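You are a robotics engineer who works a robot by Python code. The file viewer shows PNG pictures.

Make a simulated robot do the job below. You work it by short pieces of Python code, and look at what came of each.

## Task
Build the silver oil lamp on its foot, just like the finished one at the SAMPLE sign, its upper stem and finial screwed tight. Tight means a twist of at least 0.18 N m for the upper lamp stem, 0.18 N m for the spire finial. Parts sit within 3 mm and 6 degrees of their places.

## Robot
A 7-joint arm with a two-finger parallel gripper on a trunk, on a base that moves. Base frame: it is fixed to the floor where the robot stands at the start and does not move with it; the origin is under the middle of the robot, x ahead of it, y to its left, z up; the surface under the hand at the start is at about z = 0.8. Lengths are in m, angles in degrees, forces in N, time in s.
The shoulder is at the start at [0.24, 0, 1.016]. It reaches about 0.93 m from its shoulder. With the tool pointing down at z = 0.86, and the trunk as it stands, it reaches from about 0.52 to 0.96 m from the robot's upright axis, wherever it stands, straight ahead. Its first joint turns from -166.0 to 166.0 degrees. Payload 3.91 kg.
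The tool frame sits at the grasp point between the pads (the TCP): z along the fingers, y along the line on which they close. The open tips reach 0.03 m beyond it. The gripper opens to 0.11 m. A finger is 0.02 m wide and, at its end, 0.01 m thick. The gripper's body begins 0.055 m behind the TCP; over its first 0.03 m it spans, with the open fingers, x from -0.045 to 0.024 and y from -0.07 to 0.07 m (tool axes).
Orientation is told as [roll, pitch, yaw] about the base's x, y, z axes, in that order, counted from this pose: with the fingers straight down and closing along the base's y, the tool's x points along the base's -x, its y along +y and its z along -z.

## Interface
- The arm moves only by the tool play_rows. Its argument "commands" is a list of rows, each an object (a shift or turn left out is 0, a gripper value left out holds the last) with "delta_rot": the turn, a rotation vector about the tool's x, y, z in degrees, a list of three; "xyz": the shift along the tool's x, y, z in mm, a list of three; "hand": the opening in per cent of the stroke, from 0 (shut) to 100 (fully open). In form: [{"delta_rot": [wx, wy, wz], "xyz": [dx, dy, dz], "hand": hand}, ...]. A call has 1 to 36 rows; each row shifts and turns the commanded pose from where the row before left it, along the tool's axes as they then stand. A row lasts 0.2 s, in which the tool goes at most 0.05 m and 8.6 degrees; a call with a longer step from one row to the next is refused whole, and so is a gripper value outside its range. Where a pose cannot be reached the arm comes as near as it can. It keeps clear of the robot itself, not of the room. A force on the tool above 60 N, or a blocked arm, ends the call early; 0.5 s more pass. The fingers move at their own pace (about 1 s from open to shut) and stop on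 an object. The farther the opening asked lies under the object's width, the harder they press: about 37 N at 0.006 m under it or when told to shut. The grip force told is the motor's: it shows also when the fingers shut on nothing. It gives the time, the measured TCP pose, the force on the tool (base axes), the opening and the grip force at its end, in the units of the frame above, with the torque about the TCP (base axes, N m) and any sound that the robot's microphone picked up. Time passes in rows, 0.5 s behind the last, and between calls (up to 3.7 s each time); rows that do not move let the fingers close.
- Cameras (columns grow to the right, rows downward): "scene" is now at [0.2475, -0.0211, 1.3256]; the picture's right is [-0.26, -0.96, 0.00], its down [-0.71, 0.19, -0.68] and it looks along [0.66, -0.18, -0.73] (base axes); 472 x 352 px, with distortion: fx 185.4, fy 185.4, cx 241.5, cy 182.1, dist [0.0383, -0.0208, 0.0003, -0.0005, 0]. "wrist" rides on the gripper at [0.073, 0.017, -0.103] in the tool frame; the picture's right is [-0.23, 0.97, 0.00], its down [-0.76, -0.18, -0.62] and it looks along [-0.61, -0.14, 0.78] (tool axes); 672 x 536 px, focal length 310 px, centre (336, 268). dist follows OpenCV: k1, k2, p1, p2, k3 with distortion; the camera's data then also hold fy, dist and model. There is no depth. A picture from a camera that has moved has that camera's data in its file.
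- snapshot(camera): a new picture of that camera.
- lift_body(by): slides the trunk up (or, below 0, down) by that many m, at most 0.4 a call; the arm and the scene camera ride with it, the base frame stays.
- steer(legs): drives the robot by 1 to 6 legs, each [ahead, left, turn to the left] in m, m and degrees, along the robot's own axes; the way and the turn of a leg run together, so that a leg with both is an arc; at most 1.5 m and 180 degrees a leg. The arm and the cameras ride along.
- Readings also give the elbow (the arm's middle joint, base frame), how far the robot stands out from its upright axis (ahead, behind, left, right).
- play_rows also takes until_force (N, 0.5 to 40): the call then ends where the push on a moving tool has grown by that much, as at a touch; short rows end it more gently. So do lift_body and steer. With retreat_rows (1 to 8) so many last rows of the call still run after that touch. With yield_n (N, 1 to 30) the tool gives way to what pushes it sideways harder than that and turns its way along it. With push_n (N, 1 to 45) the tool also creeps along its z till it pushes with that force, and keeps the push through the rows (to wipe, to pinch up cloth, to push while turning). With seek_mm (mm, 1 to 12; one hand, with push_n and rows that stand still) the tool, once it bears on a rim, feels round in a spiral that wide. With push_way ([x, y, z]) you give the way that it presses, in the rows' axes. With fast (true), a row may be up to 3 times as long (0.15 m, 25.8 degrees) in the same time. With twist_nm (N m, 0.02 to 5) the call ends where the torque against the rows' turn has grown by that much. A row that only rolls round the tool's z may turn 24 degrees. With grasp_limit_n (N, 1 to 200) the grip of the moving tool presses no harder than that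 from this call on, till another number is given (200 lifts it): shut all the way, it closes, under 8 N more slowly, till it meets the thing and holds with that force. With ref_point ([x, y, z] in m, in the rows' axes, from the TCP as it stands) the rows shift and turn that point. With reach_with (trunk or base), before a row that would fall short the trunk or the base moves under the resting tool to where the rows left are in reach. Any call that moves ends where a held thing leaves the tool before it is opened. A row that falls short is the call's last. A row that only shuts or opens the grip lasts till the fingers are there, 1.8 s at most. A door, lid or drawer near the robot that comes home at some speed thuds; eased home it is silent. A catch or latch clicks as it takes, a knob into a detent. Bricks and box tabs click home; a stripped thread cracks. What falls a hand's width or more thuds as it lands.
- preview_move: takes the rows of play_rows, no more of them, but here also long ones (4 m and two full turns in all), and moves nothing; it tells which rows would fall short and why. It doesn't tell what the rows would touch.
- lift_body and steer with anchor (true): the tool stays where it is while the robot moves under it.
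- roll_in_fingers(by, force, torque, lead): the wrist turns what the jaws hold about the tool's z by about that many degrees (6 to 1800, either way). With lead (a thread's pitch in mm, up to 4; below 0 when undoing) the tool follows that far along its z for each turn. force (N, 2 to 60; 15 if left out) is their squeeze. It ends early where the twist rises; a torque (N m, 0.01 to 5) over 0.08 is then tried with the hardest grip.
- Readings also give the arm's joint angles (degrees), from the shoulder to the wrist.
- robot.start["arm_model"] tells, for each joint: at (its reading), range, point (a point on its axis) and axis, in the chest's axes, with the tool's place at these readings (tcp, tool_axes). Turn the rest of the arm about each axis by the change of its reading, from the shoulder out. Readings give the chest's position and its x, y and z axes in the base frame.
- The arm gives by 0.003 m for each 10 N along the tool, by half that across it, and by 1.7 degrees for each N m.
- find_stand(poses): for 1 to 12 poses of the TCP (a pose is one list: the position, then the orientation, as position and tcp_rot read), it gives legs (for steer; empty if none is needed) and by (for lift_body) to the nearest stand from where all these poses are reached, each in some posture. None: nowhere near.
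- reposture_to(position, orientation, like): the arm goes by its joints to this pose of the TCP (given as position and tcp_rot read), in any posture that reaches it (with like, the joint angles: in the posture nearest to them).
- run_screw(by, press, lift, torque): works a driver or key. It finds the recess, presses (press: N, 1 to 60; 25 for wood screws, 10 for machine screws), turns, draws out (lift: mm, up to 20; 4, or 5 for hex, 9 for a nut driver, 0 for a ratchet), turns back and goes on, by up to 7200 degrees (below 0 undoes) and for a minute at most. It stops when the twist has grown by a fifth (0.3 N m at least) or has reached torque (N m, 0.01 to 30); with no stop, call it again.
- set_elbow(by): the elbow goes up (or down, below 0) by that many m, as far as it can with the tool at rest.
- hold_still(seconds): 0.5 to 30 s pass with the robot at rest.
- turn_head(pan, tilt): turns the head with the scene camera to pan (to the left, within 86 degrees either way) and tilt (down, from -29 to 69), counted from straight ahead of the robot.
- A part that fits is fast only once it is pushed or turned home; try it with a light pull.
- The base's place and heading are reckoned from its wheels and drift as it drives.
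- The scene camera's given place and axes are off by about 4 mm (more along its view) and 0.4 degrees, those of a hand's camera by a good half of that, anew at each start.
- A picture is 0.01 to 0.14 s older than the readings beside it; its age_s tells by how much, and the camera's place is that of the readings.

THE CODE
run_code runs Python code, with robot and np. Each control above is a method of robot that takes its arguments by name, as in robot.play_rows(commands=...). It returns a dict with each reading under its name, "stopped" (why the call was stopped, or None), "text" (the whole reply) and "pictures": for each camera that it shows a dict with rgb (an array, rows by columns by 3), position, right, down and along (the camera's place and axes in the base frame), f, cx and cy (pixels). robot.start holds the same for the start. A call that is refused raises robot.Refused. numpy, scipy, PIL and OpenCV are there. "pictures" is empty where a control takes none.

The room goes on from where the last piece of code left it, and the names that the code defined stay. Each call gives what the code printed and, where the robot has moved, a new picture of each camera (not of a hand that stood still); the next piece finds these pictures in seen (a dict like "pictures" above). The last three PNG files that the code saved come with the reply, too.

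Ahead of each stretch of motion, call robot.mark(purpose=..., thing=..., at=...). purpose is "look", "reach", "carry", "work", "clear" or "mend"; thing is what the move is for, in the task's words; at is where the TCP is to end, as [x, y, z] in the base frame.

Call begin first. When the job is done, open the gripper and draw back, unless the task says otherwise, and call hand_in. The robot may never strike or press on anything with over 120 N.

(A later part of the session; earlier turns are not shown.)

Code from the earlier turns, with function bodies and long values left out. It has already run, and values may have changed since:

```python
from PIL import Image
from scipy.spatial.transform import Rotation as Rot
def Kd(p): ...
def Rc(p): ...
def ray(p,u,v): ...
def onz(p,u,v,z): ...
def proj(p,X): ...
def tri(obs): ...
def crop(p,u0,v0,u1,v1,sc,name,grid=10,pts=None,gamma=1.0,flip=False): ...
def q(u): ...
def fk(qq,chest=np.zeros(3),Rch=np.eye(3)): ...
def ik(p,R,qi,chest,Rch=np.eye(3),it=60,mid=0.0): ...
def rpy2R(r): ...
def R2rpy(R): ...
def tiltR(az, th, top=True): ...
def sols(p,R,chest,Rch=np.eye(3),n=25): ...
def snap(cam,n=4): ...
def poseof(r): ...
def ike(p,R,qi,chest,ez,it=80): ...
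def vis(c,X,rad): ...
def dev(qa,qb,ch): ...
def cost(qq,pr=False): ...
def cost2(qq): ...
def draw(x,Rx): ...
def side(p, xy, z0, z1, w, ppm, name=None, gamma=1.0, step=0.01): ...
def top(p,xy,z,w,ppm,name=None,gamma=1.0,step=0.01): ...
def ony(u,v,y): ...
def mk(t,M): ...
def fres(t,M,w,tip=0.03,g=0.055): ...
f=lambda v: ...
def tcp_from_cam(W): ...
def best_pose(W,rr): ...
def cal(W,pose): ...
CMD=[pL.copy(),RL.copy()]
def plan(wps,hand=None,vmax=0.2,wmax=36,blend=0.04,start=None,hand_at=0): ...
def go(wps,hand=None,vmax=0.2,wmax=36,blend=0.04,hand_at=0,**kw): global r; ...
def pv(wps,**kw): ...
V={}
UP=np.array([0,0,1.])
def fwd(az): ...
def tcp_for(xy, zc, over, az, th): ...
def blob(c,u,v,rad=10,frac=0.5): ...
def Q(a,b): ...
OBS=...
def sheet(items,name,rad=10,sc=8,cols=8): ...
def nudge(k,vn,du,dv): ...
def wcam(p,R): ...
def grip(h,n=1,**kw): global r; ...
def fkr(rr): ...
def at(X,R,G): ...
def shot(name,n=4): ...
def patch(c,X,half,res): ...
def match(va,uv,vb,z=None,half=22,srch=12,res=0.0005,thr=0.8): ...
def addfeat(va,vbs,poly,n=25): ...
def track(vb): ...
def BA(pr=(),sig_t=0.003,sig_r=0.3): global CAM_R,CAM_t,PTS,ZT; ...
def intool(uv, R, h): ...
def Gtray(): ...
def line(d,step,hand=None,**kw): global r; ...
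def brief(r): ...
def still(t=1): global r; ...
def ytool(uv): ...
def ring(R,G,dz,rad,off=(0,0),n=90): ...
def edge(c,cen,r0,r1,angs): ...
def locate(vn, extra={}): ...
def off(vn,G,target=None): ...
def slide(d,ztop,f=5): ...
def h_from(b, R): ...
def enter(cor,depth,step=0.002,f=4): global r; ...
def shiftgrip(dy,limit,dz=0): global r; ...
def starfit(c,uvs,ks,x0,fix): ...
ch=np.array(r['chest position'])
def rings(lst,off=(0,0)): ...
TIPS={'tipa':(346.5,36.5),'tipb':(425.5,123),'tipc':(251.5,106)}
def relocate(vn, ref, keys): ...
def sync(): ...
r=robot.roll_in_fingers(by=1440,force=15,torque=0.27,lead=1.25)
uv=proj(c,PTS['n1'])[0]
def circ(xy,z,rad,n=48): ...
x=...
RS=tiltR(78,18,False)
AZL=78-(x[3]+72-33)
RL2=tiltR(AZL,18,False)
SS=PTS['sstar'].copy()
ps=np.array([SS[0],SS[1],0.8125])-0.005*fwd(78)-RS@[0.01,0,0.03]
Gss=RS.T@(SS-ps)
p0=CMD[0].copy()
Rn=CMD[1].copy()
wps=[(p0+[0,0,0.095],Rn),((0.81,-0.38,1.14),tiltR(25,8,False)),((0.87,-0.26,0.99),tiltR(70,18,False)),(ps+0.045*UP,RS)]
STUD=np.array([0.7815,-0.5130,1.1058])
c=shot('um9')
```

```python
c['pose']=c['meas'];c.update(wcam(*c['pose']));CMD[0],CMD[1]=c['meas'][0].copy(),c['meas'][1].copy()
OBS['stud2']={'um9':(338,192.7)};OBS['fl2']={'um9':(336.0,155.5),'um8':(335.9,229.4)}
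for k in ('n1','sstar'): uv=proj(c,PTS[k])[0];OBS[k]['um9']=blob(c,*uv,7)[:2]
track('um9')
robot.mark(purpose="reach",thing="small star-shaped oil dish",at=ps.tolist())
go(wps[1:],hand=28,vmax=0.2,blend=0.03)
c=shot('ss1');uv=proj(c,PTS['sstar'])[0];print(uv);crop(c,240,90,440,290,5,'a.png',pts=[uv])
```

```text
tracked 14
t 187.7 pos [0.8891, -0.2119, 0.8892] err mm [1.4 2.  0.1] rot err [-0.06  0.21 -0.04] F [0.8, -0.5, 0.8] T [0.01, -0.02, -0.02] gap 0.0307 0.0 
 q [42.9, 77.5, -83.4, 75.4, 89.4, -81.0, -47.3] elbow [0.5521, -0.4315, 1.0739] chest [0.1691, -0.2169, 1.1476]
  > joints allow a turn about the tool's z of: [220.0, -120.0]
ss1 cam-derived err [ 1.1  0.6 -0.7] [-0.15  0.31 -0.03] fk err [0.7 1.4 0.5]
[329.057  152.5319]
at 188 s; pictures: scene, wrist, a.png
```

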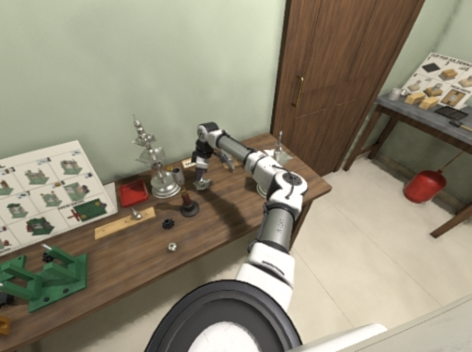

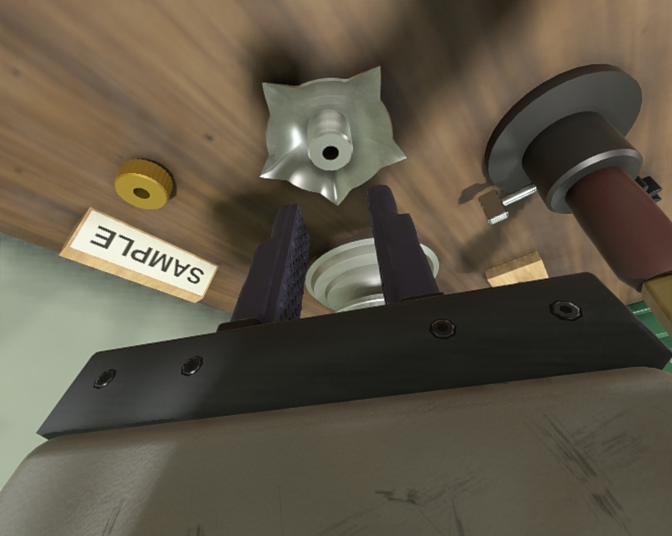

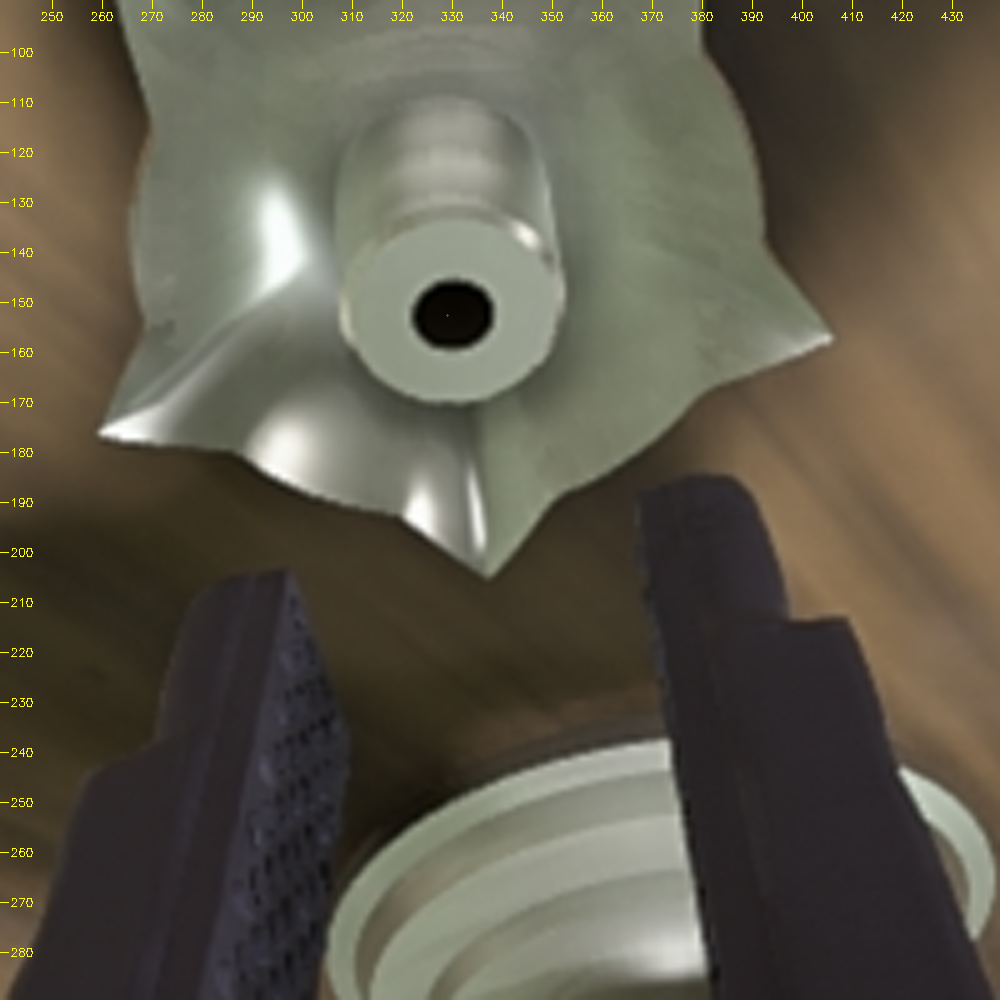

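```python
b=blob(c,330,152.5,14);OBS['sstar']['ss1']=b[:2];OBS['n1']['ss1']=blob(c,142,193,10)[:2];track('ss1')
VERT=[('rod','rodb'),('fl2','stud2')]
OBS['stud2']['um9']=(338,192.7)
VERT=[('rod','rodb')]
BA(['sstar','ss1','fl2','um9','rod'])
SS=PTS['sstar'].copy();ps=np.array([SS[0],SS[1],0.812])-0.005*fwd(78)-RS@[0.01,0,0.03];d=ps-c['fit'][0];print(d,onz(V['um9'],338,192.7,1.1058))
go([(CMD[0]+d+0.008*UP,RS)],vmax=0.07,blend=0.008)
line([0,0,-0.008],0.002,until_force=4)
c=shot('ss2');uv=proj(c,PTS['sstar'])[0];b=blob(c,*uv,18);print(uv,b);OBS['sstar']['ss2']=b[:2]
g=intool(b[:2],RS,c['position'][2]-SS[2]);print(g)
crop(c,240,110,440,310,5,'a.png',pts=[uv])
```

```text
tracked 1
cam t [ 0.07    0.0167 -0.1013] +- [0.0003 0.0003 0.0004] rot [ 0.03 -0.19  0.31] table 0.7992 rms px 0.11 max 1.0 g1
ss1 fit-cmd [ 1.3  0.9 -0.7] [ 0.02  0.04 -0.02]
um9 fit-cmd [-1.3 -1.  -0.1] [-0.02  0.04 -0.04]
rod [ 0.7823 -0.5132  1.0103] [0.3 0.3 0.4] {'rodA': [-0.2, -0.0], 'w0': [-0.2, 0.1], 'rodB': [0.1, -0.1], 'rodE': [-0.0, 0.0], 'vase8': [0.0, -0.0], 'st7': [0.1, 0.0], 'um4': [-0.2, 0.0]}
sstar [ 0.8891 -0.2089  0.8214] [0.4 0.5 0.5] {'rodA': [-0.0, -0.0], 'rodB': [-0.0, 0.1], 'vase8': [-0.1, 0.1], 'ball2': [0.0, -0.0], 'sp1': [0.1, -0.0], 'st1': [-0.0, -0.1], 'st7': [-0.0, 0.1], 'um4': [0.0, 0.0], 'um5': [0.1, 0.1], 'um6': [0.1, 0.0], 'um9': [-0.1, -0.0], 'ss1': [-0.2, 0.1]}
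fl2 [ 0.7818 -0.5129  1.0492] [1.  0.6 2.4] {'um9': [0.1, 0.0], 'um8': [-0.1, -0.0]}
[-0.0009 -0.0006 -0.0448] [ 0.7819 -0.5127  1.1058]
t 188.9 pos [0.887, -0.2145, 0.8525] err mm [0.2 0.  0.2] rot err [-0.14  0.32 -0.01] F [-0.1, -0.3, -0.5] T [0.0, -0.01, 0.01] gap 0.0307 0.0 
 q [42.9, 75.3, -85.9, 74.1, 88.2, -78.0, -48.6] elbow [0.5507, -0.4308, 1.0587] chest [0.1691, -0.217, 1.1475]
  > joints allow a turn about the tool's z of: [220.0, -120.0]
t 190.1 pos [0.8865, -0.2139, 0.8439] err mm [-0.3  0.6 -0.4] rot err [-0.14  0.32 -0.01] F [0.0, 0.4, 0.8] T [-0.04, 0.02, 0.0] gap 0.0307 0.0 
 q [43.0, 74.5, -86.2, 74.0, 87.6, -77.5, -49.0] elbow [0.5451, -0.4279, 1.0548] chest [0.1691, -0.217, 1.1474]
  > joints allow a turn about the tool's z of: [220.0, -120.0]
ss2 cam-derived err [-0.5  1.7  0. ] [-0.19  0.38 -0.09] fk err [-0.2  0.5  0. ]
[331.915 216.839] (335.7, 218.04, 12.35, 18.87)
[0.0008 0.     0.0237]
at 190 s; pictures: scene, wrist, a.png
```

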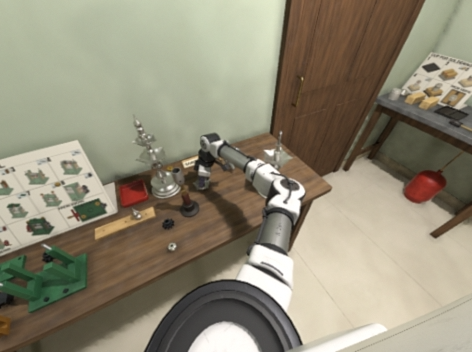

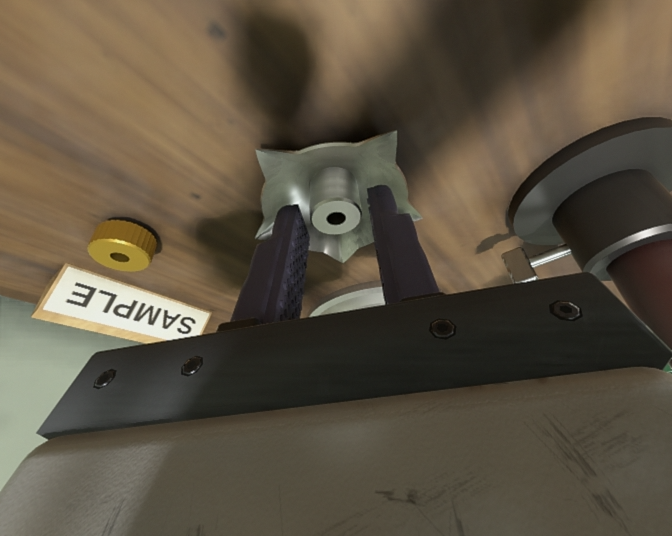

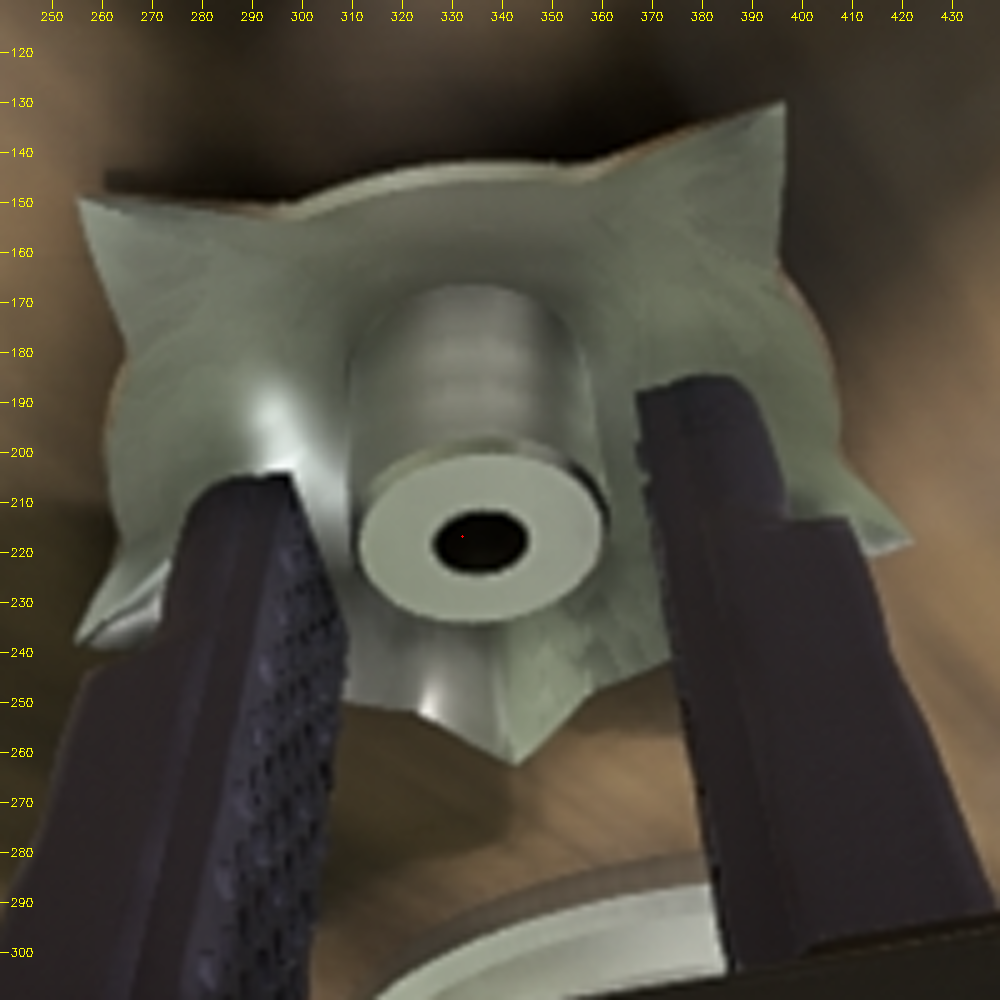

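```python
grip(0,2,grasp_limit_n=20)
def shot(name,n=4):
    W=snap('wrist',n);m=best_pose(W,r);c=cal(W,(0.35*CMD[0]+0.65*m[0],m[1]));c['cmd']=(CMD[0].copy(),CMD[1].copy());c['meas']=m;c['r']={k:v for k,v in r.items() if k!='pictures'};V[name]=c
    print(name,'cam-derived err',(1000*(tcp_from_cam(W)[0]-CMD[0])).round(1),'fk err',(1000*(fkr(r)[0]-CMD[0])).round(1))
    return c
for v in V.values():
    if 'meas' in v: v['pose']=(v['pose'][0],v['meas'][1])
c=shot('ss3');b=blob(c,335.7,218,18);print(b)
OBS['n1']['ss2']=blob(V['ss2'],119,257,12)[:2];track('ss2')
T1=[(262,82.5),(381,66),(406.2,157.3),(337.2,205.3),(259.2,176.3)];T2=[(255.2,149.2),(396.8,130),(422.8,218),(342.8,262.7),(254.6,238.3)]
for i in range(5): OBS['sst%d'%i]={'ss1':T1[i],'ss2':T2[i]}
sheet([('sst%d'%i,v,OBS['sst%d'%i][u]) for v,u in (('ss1','ss1'),('ss2','ss2'),('ss3','ss2')) for i in range(5)],'b.png',cols=5)
BA(['sstar','ss1','ss2','rod','fl2']+['sst%d'%i for i in range(5)])
```

```text
t 191.2 pos [0.887, -0.2141, 0.8439] err mm [ 0.2  0.4 -0.4] rot err [-0.14  0.32 -0.01] F [-0.3, 0.5, -0.2] T [0.03, 0.01, -0.01] gap 0.0228 18.5 
 q [43.0, 74.5, -86.1, 73.9, 87.6, -77.5, -49.1] elbow [0.5451, -0.4279, 1.0548] chest [0.1692, -0.217, 1.1474]
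  > mean force: [-0.16, 0.15, 0.27]
  > joints allow a turn about the tool's z of: [220.0, -120.0]
ss3 cam-derived err [ 0.   1.4 -0. ] fk err [ 0.4 -0.1  0.5]
(335.49, 218.32, 12.46, 18.72)
tracked 1
cam t [ 0.0702  0.0165 -0.1016] +- [0.0003 0.0003 0.0004] rot [ 0.07 -0.17  0.24] table 0.7998 rms px 0.11 max 1.0 g1
ss1 fit-cmd [ 0.7  1.4 -0.7] [0.03 0.02 0.07]
ss2 fit-cmd [ 0.2 -0.1 -0.3] [-0.02 -0.02 -0.03]
rod [ 0.7824 -0.513   1.0106] [0.3 0.3 0.4] {'rodA': [-0.0, -0.0], 'w0': [-0.2, 0.0], 'rodB': [0.1, -0.0], 'rodE': [-0.0, 0.0], 'vase8': [0.0, 0.0], 'st7': [0.0, -0.0], 'um4': [-0.1, 0.0]}
sstar [ 0.8882 -0.2091  0.8219] [0.4 0.5 0.5] {'rodA': [0.0, -0.0], 'rodB': [-0.0, 0.0], 'vase8': [-0.1, -0.0], 'ball2': [-0.0, 0.1], 'sp1': [-0.0, 0.0], 'st1': [-0.0, 0.0], 'st7': [-0.0, -0.0], 'um4': [0.0, 0.0], 'um5': [0.1, 0.0], 'um6': [0.0, 0.0], 'um9': [-0.0, -0.0], 'ss1': [-0.0, 0.0], 'ss2': [-0.1, -0.1]}
fl2 [ 0.7818 -0.5127  1.0494] [1.  0.6 2.4] {'um9': [0.1, 0.0], 'um8': [-0.1, -0.0]}
sst0 [ 0.9009 -0.2521  0.8166] [0.6 0.6 1.3] {'ss1': [0.0, 0.0], 'ss2': [-0.0, -0.0]}
sst1 [ 0.8511 -0.2342  0.8157] [0.4 0.9 1.5] {'ss1': [-0.4, 0.1], 'ss2': [0.3, -0.1]}
sst2 [ 0.8524 -0.1823  0.8165] [0.4 1.4 1.4] {'ss1': [0.1, -0.0], 'ss2': [-0.1, 0.0]}
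sst3 [ 0.9029 -0.1663  0.8157] [0.7 1.6 1.4] {'ss1': [0.2, -0.0], 'ss2': [-0.1, 0.0]}
sst4 [ 0.9334 -0.2096  0.8156] [0.9 1.  1.2] {'ss1': [0.3, 0.0], 'ss2': [-0.2, -0.0]}
at 191 s; pictures: scene, wrist, b.png
```

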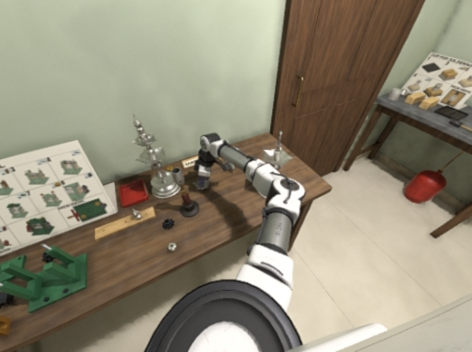

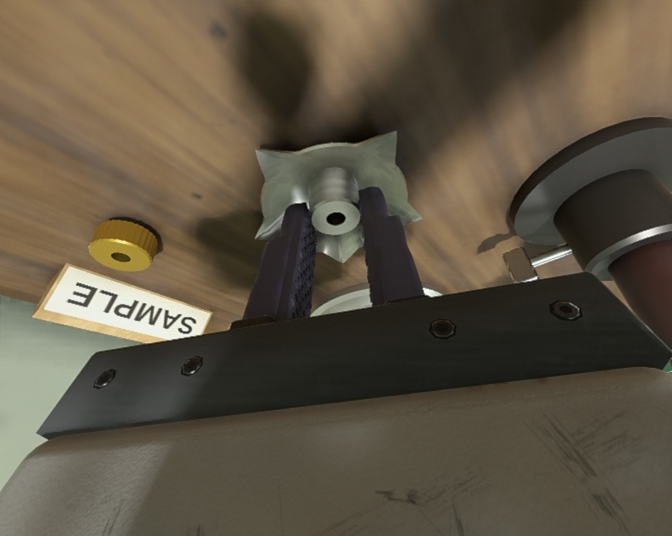

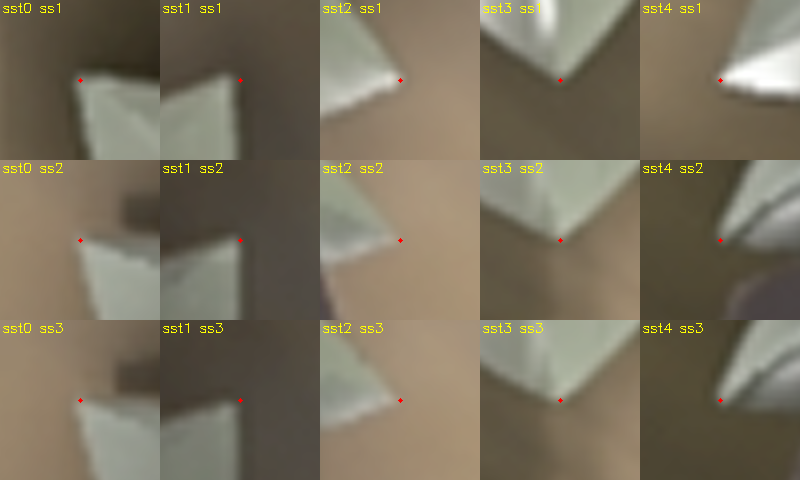

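```python
p,R=V['ss2']['fit'];Gss=intool(b[:2],R,V['ss2']['position'][2]-PTS['sstar'][2]);AXs=R.T@UP;print(Gss,AXs)
Gsb=Gss-0.0225*AXs
STUD=onz(V['um9'],338,192.7,1.1058);print(STUD)
robot.mark(purpose="carry",thing="small star-shaped oil dish onto the upper stem",at=at([*STUD[:2],1.050],RL2,Gsb).tolist())
p0=CMD[0].copy();pe=at(STUD+0.04*UP,RL2,Gsb)
go([(p0+0.06*UP,RS),((0.84,-0.35,1.17),tiltR(56,18,False)),(pe+0.012*UP,RL2),(pe,RL2)],vmax=0.19,blend=0.025)
c=shot('ss4');print(blob(c,335.7,218,18));uv=proj(c,[STUD,PTS['fl2']]);print(uv);crop(c,240,60,440,280,5,'a.png',pts=uv)
```

```text
[ 0.0011 -0.0002  0.0228] [-0.3049  0.005  -0.9524]
[ 0.782  -0.5126  1.1058]
t 194.9 pos [0.7775, -0.5134, 1.1904] err mm [0.4 2.9 0. ] rot err [-0.21 -0.05 -0.03] F [0.2, -1.0, -0.1] T [-0.05, -0.01, 0.04] gap 0.0228 18.4 
 q [72.1, 99.2, -64.2, 74.0, 102.7, -102.1, -32.3] elbow [0.4077, -0.5447, 1.2187] chest [0.1691, -0.217, 1.1476]
  > joints allow a turn about the tool's z of: [210.0, -140.0]
ss4 cam-derived err [ 1.5  2.7 -0.5] fk err [0.2 2.8 0.7]
(335.53, 218.37, 12.6, 18.97)
[[325.7574 135.0359]
 [321.3904  84.5188]]
at 195 s; pictures: scene, wrist, a.png
```

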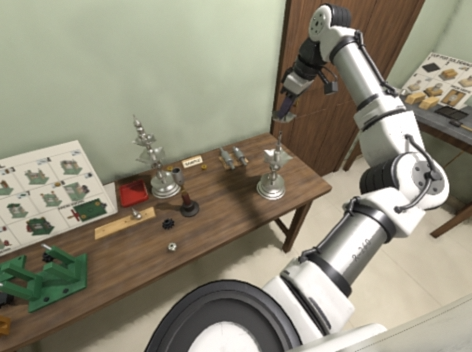

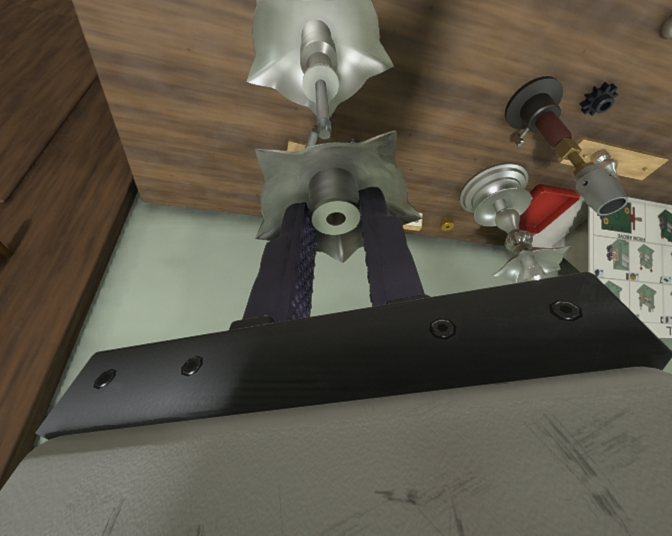

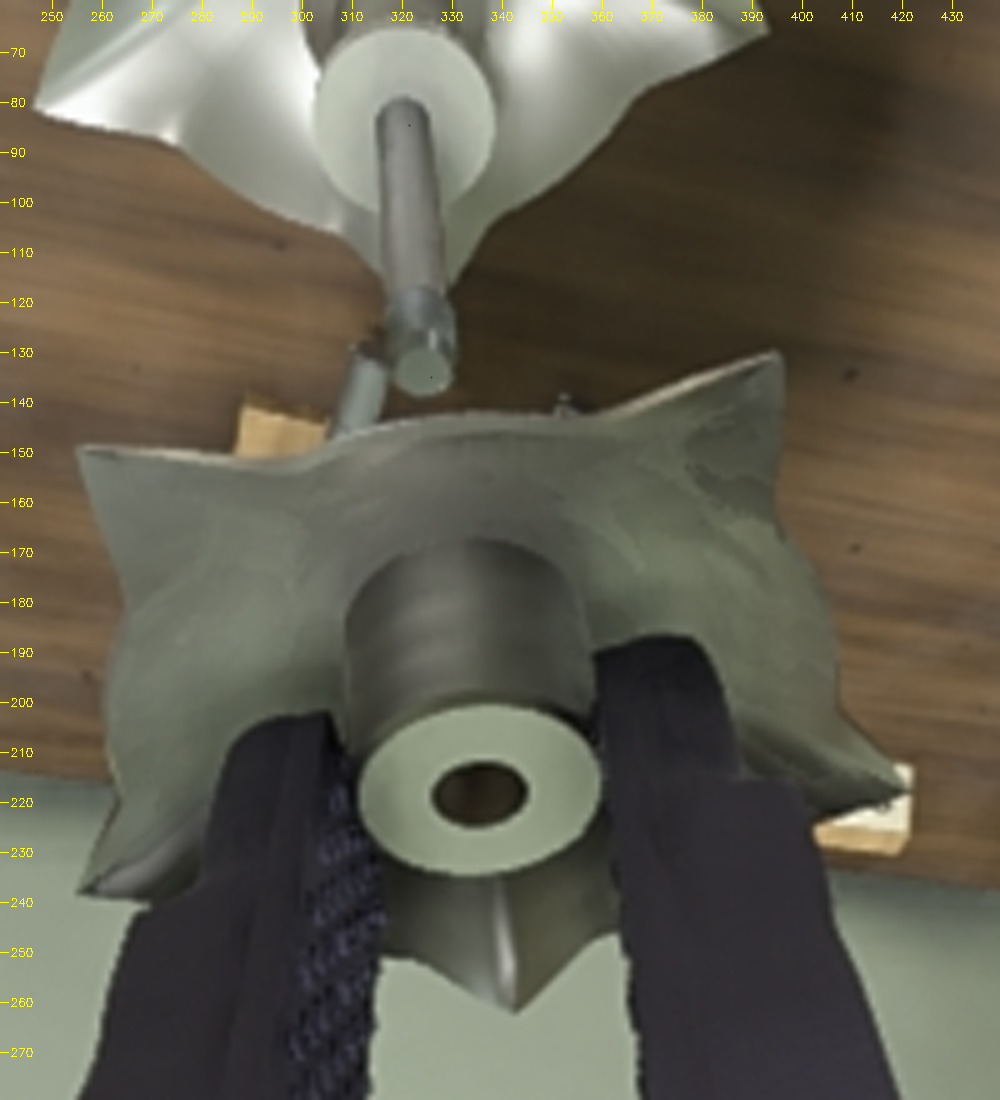

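```python
OBS['stud2']['ss4']=(324.6,133.8);OBS['fl2']['ss4']=(320.3,83.9);track('ss4')
OBS['bt0']={'um8':(276.5,57),'um9':(298,45.5)};OBS['bt1']={'um8':(428,93.5),'um9':(399.3,70.3)};OBS['bt2']={'um9':(396.2,168.5),'ss4':(393.5,66)};OBS['bt3']={'um8':(315.5,261.5),'um9':(321,201)};OBS['bt4']={'um8':(227,187.5),'um9':(259,139.5)}
for k in ('bt%d'%i for i in range(5)):
    X=onz(V['um9'],*OBS[k]['um9'],0.9925);print(k,X,proj(c,X))
```

```text
tracked 13
bt0 [ 0.7194 -0.5082  0.9925] [[366.7152 -51.5477]]
bt1 [ 0.7675 -0.4512  0.9925] [[394.0993  67.1243]]
bt2 [ 0.8355 -0.4806  0.9925] [[325.3968 123.733 ]]
bt3 [ 0.8305 -0.5546  0.9925] [[247.3038  82.5174]]
bt4 [ 0.7572 -0.5712  0.9925] [[250.5762 -39.5962]]
at 195 s; pictures: none, as the robot has not moved
```

```python
OBS['bt2'].pop('ss4');OBS['bt1']['ss4']=(393.5,66);OBS['bt3']['ss4']=(246.3,81.2);OBS.pop('bt2')
BA(['stud2','fl2','ss4','um9','um8','bt0','bt1','bt3','bt4'])
p,R=V['ss2']['fit'];Gss=intool(b[:2],R,V['ss2']['position'][2]-PTS['sstar'][2]);Gsb=Gss-0.0225*AXs
print(onz(V['um9'],338,192.7,1.1055),onz(c,324.6,133.8,1.1055),onz(c,320.3,83.9,1.0497),onz(V['um8'],335.9,229.4,1.0497))
STUD=(onz(V['um9'],338,192.7,1.1055)+onz(c,324.6,133.8,1.1055))/2
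p,R=c['fit'];d=p+R@Gsb-STUD;print('offset',d*1000,'axis',R@AXs)
```

```text
cam t [ 0.0701  0.0165 -0.1016] +- [0.0003 0.0003 0.0004] rot [ 0.06 -0.16  0.24] table 0.7997 rms px 0.11 max 1.0 g1
ss4 fit-cmd [ 0.8  2.3 -0.3] [ 0.04 -0.01  0.02]
um8 fit-cmd [ 0.8 -0.1  0.1] [ 0.02 -0.01  0.06]
um9 fit-cmd [-1.3 -1.  -0.4] [0.   0.01 0.03]
stud2 [ 0.7819 -0.5128  1.1054] [0.6 0.4 1. ] {'um9': [0.0, 0.0], 'ss4': [0.0, -0.0]}
fl2 [ 0.782  -0.5129  1.0493] [0.5 0.3 1. ] {'um9': [0.4, 0.4], 'um8': [-0.3, -0.2], 'ss4': [0.1, 0.0]}
bt0 [ 0.719  -0.5081  0.9943] [0.3 0.9 5.7] {'um8': [0.1, 0.2], 'um9': [-0.2, -0.5]}
bt1 [ 0.7673 -0.4516  0.9922] [0.6 0.5 1.8] {'um8': [0.4, 0.1], 'um9': [-0.4, -0.0], 'ss4': [-0.1, -0.2]}
bt3 [ 0.8306 -0.5549  0.9917] [0.7 0.4 1.1] {'um8': [-0.1, -0.1], 'um9': [0.0, -0.1], 'ss4': [-0.1, 0.2]}
bt4 [ 0.7571 -0.5712  0.9928] [0.5 1.  2.2] {'um8': [-0.0, -0.0], 'um9': [0.0, 0.0]}
[ 0.7819 -0.5128  1.1055] [ 0.7819 -0.5129  1.1055] [ 0.7819 -0.5131  1.0497] [ 0.7819 -0.5127  1.0497]
offset [ 1.0331  2.5342 39.9707] axis [-0.0079  0.0029  1.    ]
at 195 s; pictures: none, as the robot has not moved
```

```python
Rfix=Rot.from_rotvec(np.cross(R@AXs,UP)).as_matrix();Rn=Rfix@CMD[1]
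pn=CMD[0]+CMD[1]@Gsb+[-0.8*d[0],-0.8*d[1],-d[2]+0.005]-Rn@Gsb
go([(pn,Rn)],vmax=0.06,blend=0.008)
c=shot('ss5');p,R=relocate('ss5','ss4',['bt1','bt3','fl2']);d=p+R@Gsb-STUD;print('offset',d*1000,'axis',R@AXs)
crop(c,240,60,440,280,5,'a.png',pts=proj(c,circ(STUD,1.0495,0.012)))
```

```text
t 196.2 pos [0.7765, -0.5169, 1.1556] err mm [-0.2  1.5  0.2] rot err [-0.28 -0.02 -0.  ] F [0.4, -0.6, -0.8] T [0.0, -0.03, 0.0] gap 0.0228 17.8 
 q [73.1, 95.7, -65.4, 76.8, 100.6, -100.6, -32.2] elbow [0.4007, -0.5497, 1.1991] chest [0.1692, -0.217, 1.1476]
  > joints allow a turn about the tool's z of: [210.0, -140.0]
ss5 cam-derived err [0.5 0.9 0. ] fk err [0.8 2.3 0.6]
tracked 13
ss5 n 16 rms 0.08 fit-cmd [1.  1.5 0.4] [ 0.05 -0.    0.04]
offset [ 0.3036 -0.3454  5.6803] axis [0.0006 0.0016 1.    ]
at 196 s; pictures: scene, wrist, a.png
```

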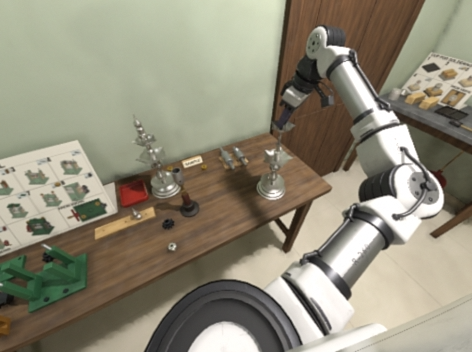

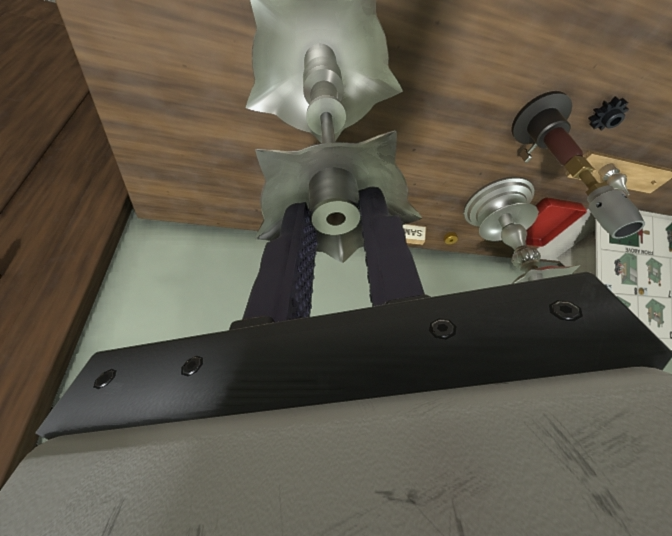

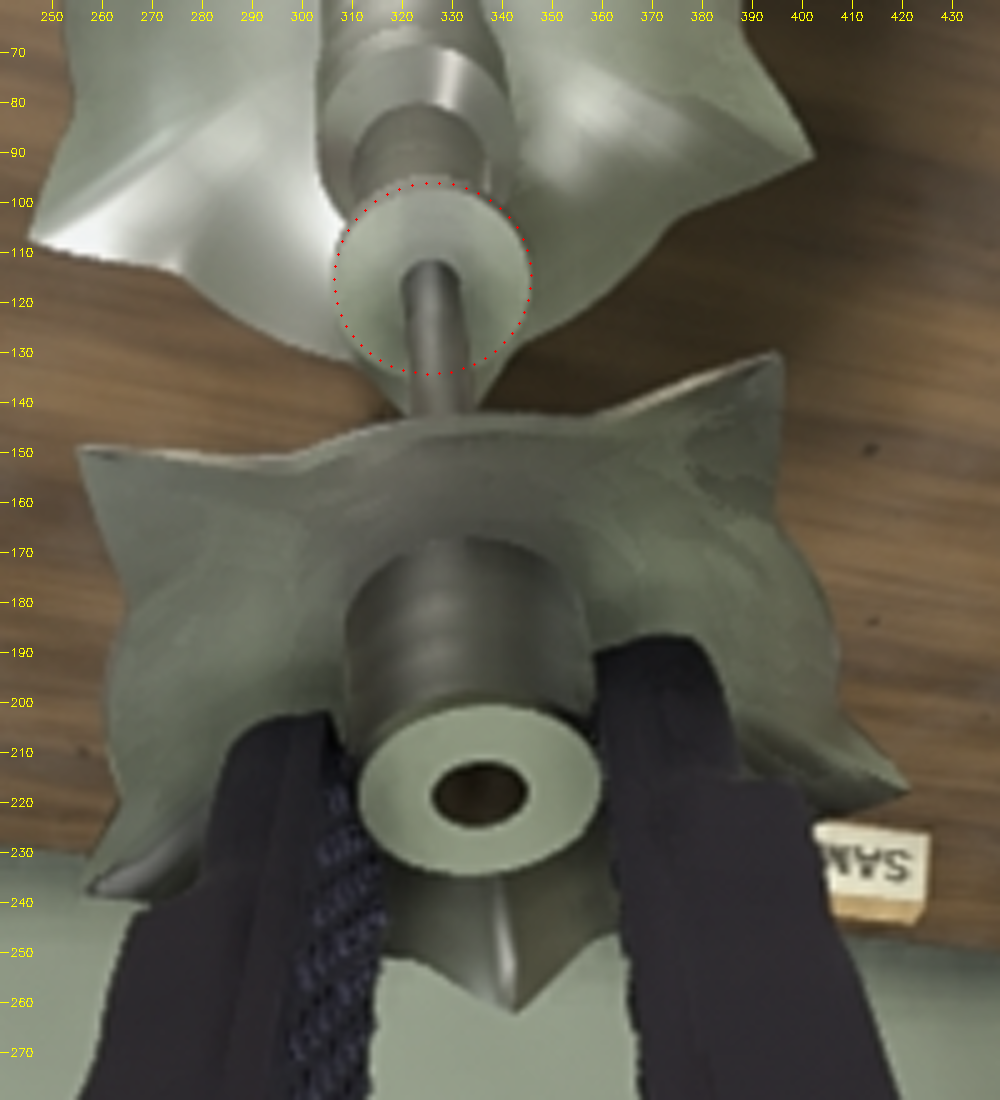

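```python
enter([-0.0002,0.0003],0.018)
st=r['stopped'];c=shot('ss6');p,R=relocate('ss6','ss5',['bt1','bt3']);d=p+R@Gsb-STUD;print('offset',d*1000)
if not st:
    h=STUD[2]+d[2]-1.0497-0.006;cor=-0.7*d*[1,1,0]
    go([(CMD[0]+cor-h*UP,CMD[1])],vmax=0.05,blend=0.005)
    if np.linalg.norm(r['wrist_force'])<6:
        line([0,0,-0.014],0.0015,until_force=5)
    c=shot('ss7');p,R=relocate('ss7','ss6',['bt1','bt3']);print('bottom',p+R@Gsb)
crop(c,240,100,440,320,5,'a.png',pts=proj(c,STUD))
```

```text
t 198.7 pos [0.7771, -0.5181, 1.1373] err mm [0.6 0.  0.4] rot err [-0.09 -0.25 -0.  ] F [1.7, 1.9, 0.2] T [0.04, -0.02, -0.01] gap 0.0228 17.6 
 q [74.1, 94.4, -66.8, 78.5, 100.3, -98.8, -32.2] elbow [0.4001, -0.552, 1.1881] chest [0.1692, -0.2168, 1.1474]
  > joints allow a turn about the tool's z of: [210.0, -140.0]
ss6 cam-derived err [ 1.3  0.2 -0.9] fk err [0.5 1.6 0.8]
tracked 13
ss6 n 15 rms 0.06 fit-cmd [0.8 0.7 0.4] [0.03 0.03 0.04]
offset [  0.0236  -0.6445 -12.794 ]
t 200.1 pos [0.7781, -0.5167, 1.1011] err mm [1.7 1.  1.2] rot err [-0.29 -0.16 -0.13] F [0.3, 1.4, 0.2] T [-0.01, 0.01, 0.0] gap 0.0228 17.5 
 q [75.4, 91.5, -69.3, 81.3, 98.5, -96.0, -32.1] elbow [0.3932, -0.5573, 1.1691] chest [0.1692, -0.2169, 1.148]
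  > joints allow a turn about the tool's z of: [210.0, -140.0]
went mm 5.728157269649481
t 202.3 pos [0.7777, -0.5166, 1.0942] err mm [1.3 1.1 0. ] rot err [-0.29 -0.16 -0.13] F [1.3, -0.8, -0.2] T [0.02, -0.01, 0.0] gap 0.0228 17.9 
 q [75.6, 90.7, -69.4, 81.9, 97.8, -95.7, -32.0] elbow [0.3892, -0.556, 1.1634] chest [0.1691, -0.217, 1.1479]
  > joints allow a turn about the tool's z of: [210.0, -140.0]
  > stopped in row 9: the force on the tool changed by as much as was asked; the commanded pose now lies on the row's line, as far along as the tool got
ss7 cam-derived err [ 0.8 -0.6 -0.2] fk err [ 0.2  0.5 -0. ]
tracked 10
ss7 n 11 rms 0.07 fit-cmd [ 0.9  0.3 -0.3] [0.07 0.06 0.1 ]
bottom [ 0.7819 -0.5136  1.0492]
at 202 s; pictures: scene, wrist, a.png
```

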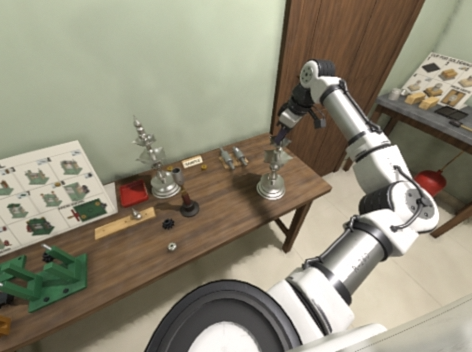

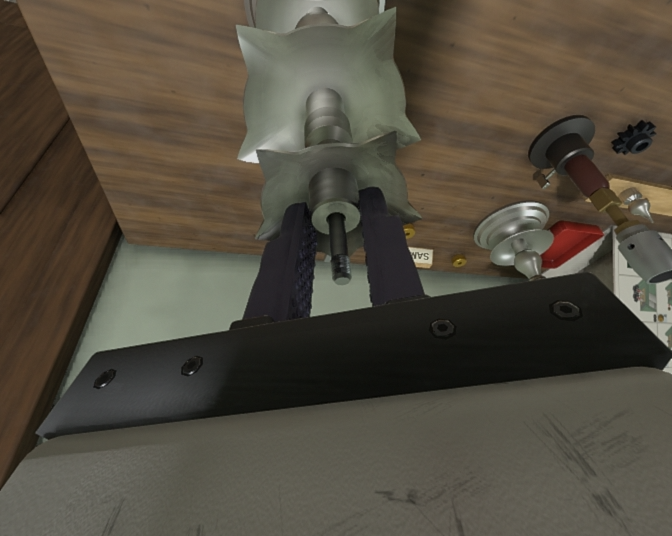

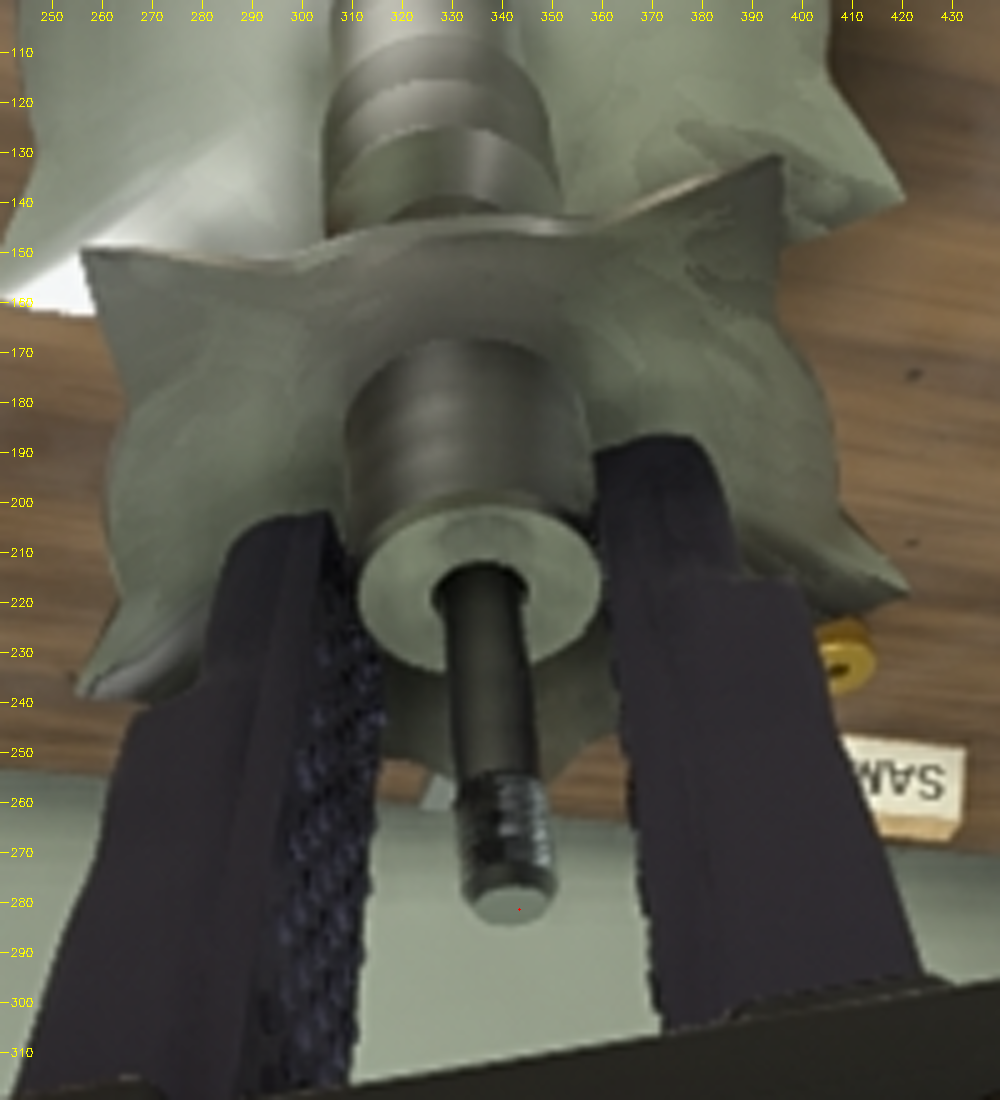

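```python
OBS['stud2']['ss7']=(341.8,280.7)
RB=tiltR(55,0,False);BE=PTS['bead'].copy();pb=np.array([BE[0],BE[1],0.8335])
CMD[1]=Rot.from_rotvec([-0.1,0,0],degrees=True).as_matrix()@CMD[1];CMD[0]=CMD[0]+[0.0007,0.0005,0]
p0=CMD[0].copy();wps=[(p0+0.07*UP,CMD[1].copy()),((0.71,-0.38,1.15),tiltR(45,10,False)),(pb+[0.005,-0.02,0.12],RB),(pb+0.04*UP,RB)]
pv(wps+[(pb,RB)])
robot.mark(purpose="clear",thing="small star-shaped oil dish",at=wps[0][0].tolist())
grip(28,1)
robot.mark(purpose="reach",thing="round bead",at=pb.tolist())
go(wps,hand=42,hand_at=2,vmax=0.19,blend=0.022)
c=shot('be1');uv=proj(c,BE)[0];b=blob(c,*uv,14);print(uv,b);OBS['bead']['be1']=b[:2];track('be1');BA(['bead','be1','stud2'])
```

```text
20 every row is in reach
t 203.1 pos [0.7766, -0.5189, 1.0925] err mm [-0.5 -1.7 -1.7] rot err [-0.19 -0.16 -0.13] F [-0.8, 0.2, 0.2] T [0.0, 0.02, 0.01] gap 0.0314 0.1 
 q [75.8, 90.6, -69.3, 82.1, 97.8, -95.7, -32.0] elbow [0.3884, -0.559, 1.1648] chest [0.1691, -0.217, 1.148]
  > mean force: [0.31, -0.17, 0.29]
  > joints allow a turn about the tool's z of: [210.0, -140.0]
t 207.3 pos [0.6117, -0.0703, 0.8734] err mm [-1.4  0.6 -0.1] rot err [-0.08  0.06 -0.1 ] F [0.4, -0.3, 0.4] T [0.01, -0.01, -0.05] gap 0.046 0.1 
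 q [40.3, 90.4, -100.8, 128.6, 83.5, -81.2, 33.8] elbow [0.565, -0.4225, 1.1391] chest [0.1696, -0.2171, 1.1414]
  > joints allow a turn about the tool's z of: [140.0, -200.0]
be1 cam-derived err [-3.2  0.7  0.4] fk err [-3.5  1.4  0.5]
[333.9113 194.011 ] (331.11, 196.69, 14.59, 15.92)
tracked 0
cam t [ 0.0701  0.0166 -0.1015] +- [0.0003 0.0003 0.0003] rot [ 0.04 -0.17  0.25] table 0.7997 rms px 0.11 max 1.0 g1
be1 fit-cmd [-2.7  0.5 -0.3] [ 0.    0.03 -0.  ]
bead [ 0.6136 -0.071   0.8216] [0.5 0.4 0.8] {'w0': [0.1, 0.3], 'w1': [-0.0, 0.2], 'um4': [-0.0, -0.1], 'be1': [0.1, -0.1]}
stud2 [ 0.7821 -0.513   1.1048] [0.5 0.3 0.6] {'um9': [0.0, 0.0], 'ss4': [-0.1, -0.0], 'ss7': [0.1, -0.0]}
at 207 s; pictures: scene, wrist
```

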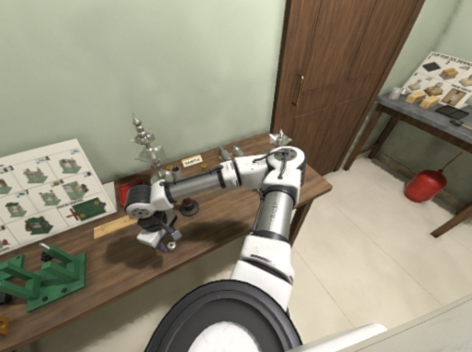

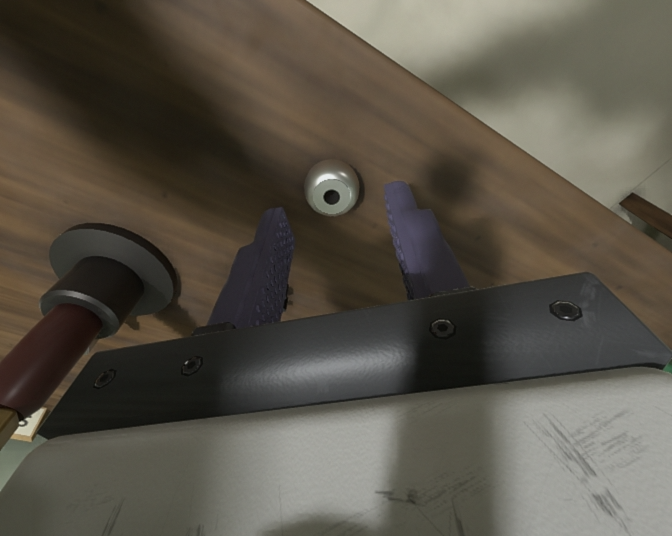

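```python
BE=PTS['bead'].copy();pb=np.array([BE[0],BE[1],0.8338]);d=pb-c['fit'][0];print(d)
CMD[0]=CMD[0]+0.8*(c['fit'][0]-CMD[0])
go([(pb+0.025*UP,RB),(pb,RB)],vmax=0.07,blend=0.008)
c=shot('be2');uv=proj(c,BE)[0];b=blob(c,*uv,16);print(uv,b);OBS['bead']['be2']=b[:2]
addfeat('be1',['be2'],[[(20,20),(280,10),(290,200),(200,270),(150,210),(20,200)],[(310,20),(660,260),(600,255),(490,270),(430,170),(380,160),(310,140)]],10)
BA(['bead','be1','be2'])
p,R=c['fit'];hb=c['position'][2]-PTS['bead'][2];g=intool(b[:2],R,hb);print(g,hb,h_from(b,R))
if abs(g[1])<0.003 and np.linalg.norm(r['wrist_force'])<3:
    if abs(g[1])>0.0005: shiftgrip(g[1],15)
    else: grip(0,2,grasp_limit_n=15)
    c=shot('be3');b=blob(c,*b[:2],16);print(b,h_from(b,R))
    Image.fromarray(np.hstack([crop(V[v],280,160,400,290,6,None) for v in ('be2','be3')])).save('a.png')
```

```text
[ 0.0032 -0.0006 -0.0394]
t 208.5 pos [0.6144, -0.0727, 0.8345] err mm [ 0.8 -1.7  0.7] rot err [-0.08  0.06 -0.1 ] F [0.4, 0.0, 0.6] T [-0.03, 0.02, 0.01] gap 0.046 0.0 
 q [40.0, 87.2, -105.6, 126.2, 78.4, -79.1, 32.7] elbow [0.564, -0.4246, 1.1151] chest [0.1695, -0.2171, 1.1414]
  > joints allow a turn about the tool's z of: [150.0, -200.0]
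be2 cam-derived err [ 2.  -1.5 -0.4] fk err [ 1.6 -0.9  0.9]
[339.287  232.9679] (342.15, 232.08, 16.72, 20.02)
added 0
cam t [ 0.0701  0.0165 -0.1015] +- [0.0002 0.0003 0.0003] rot [ 0.04 -0.17  0.25] table 0.7996 rms px 0.11 max 1.0 g1
be1 fit-cmd [-2.9  0.7 -0.3] [ 0.01  0.04 -0.  ]
be2 fit-cmd [ 1.6 -1.5  0.2] [-0. -0. -0.]
bead [ 0.6134 -0.0709  0.8216] [0.5 0.4 0.8] {'w0': [0.1, 0.2], 'w1': [0.0, 0.1], 'um4': [0.0, 0.0], 'be1': [0.2, -0.1], 'be2': [-0.1, 0.0]}
[-0.0003  0.0025  0.0124] 0.11397769174709338 0.11406512671161083
t 210.1 pos [0.6128, -0.071, 0.8344] err mm [ 1.2 -1.4  0.6] rot err [-0.08  0.06 -0.1 ] F [1.0, -1.1, 0.5] T [0.01, -0.04, 0.01] gap 0.0298 14.4 
 q [39.8, 87.2, -105.6, 126.4, 78.3, -79.2, 33.1] elbow [0.5659, -0.4216, 1.114] chest [0.1695, -0.2171, 1.1414]
  > mean force: [0.56, 0.25, -0.4]
  > joints allow a turn about the tool's z of: [150.0, -200.0]
be3 cam-derived err [ 2.2 -0.3  0.7] fk err [ 2.1 -1.2  1.1]
(336.07, 232.85, 16.77, 19.99) 0.11366773135168569
at 210 s; pictures: scene, wrist, a.png
```

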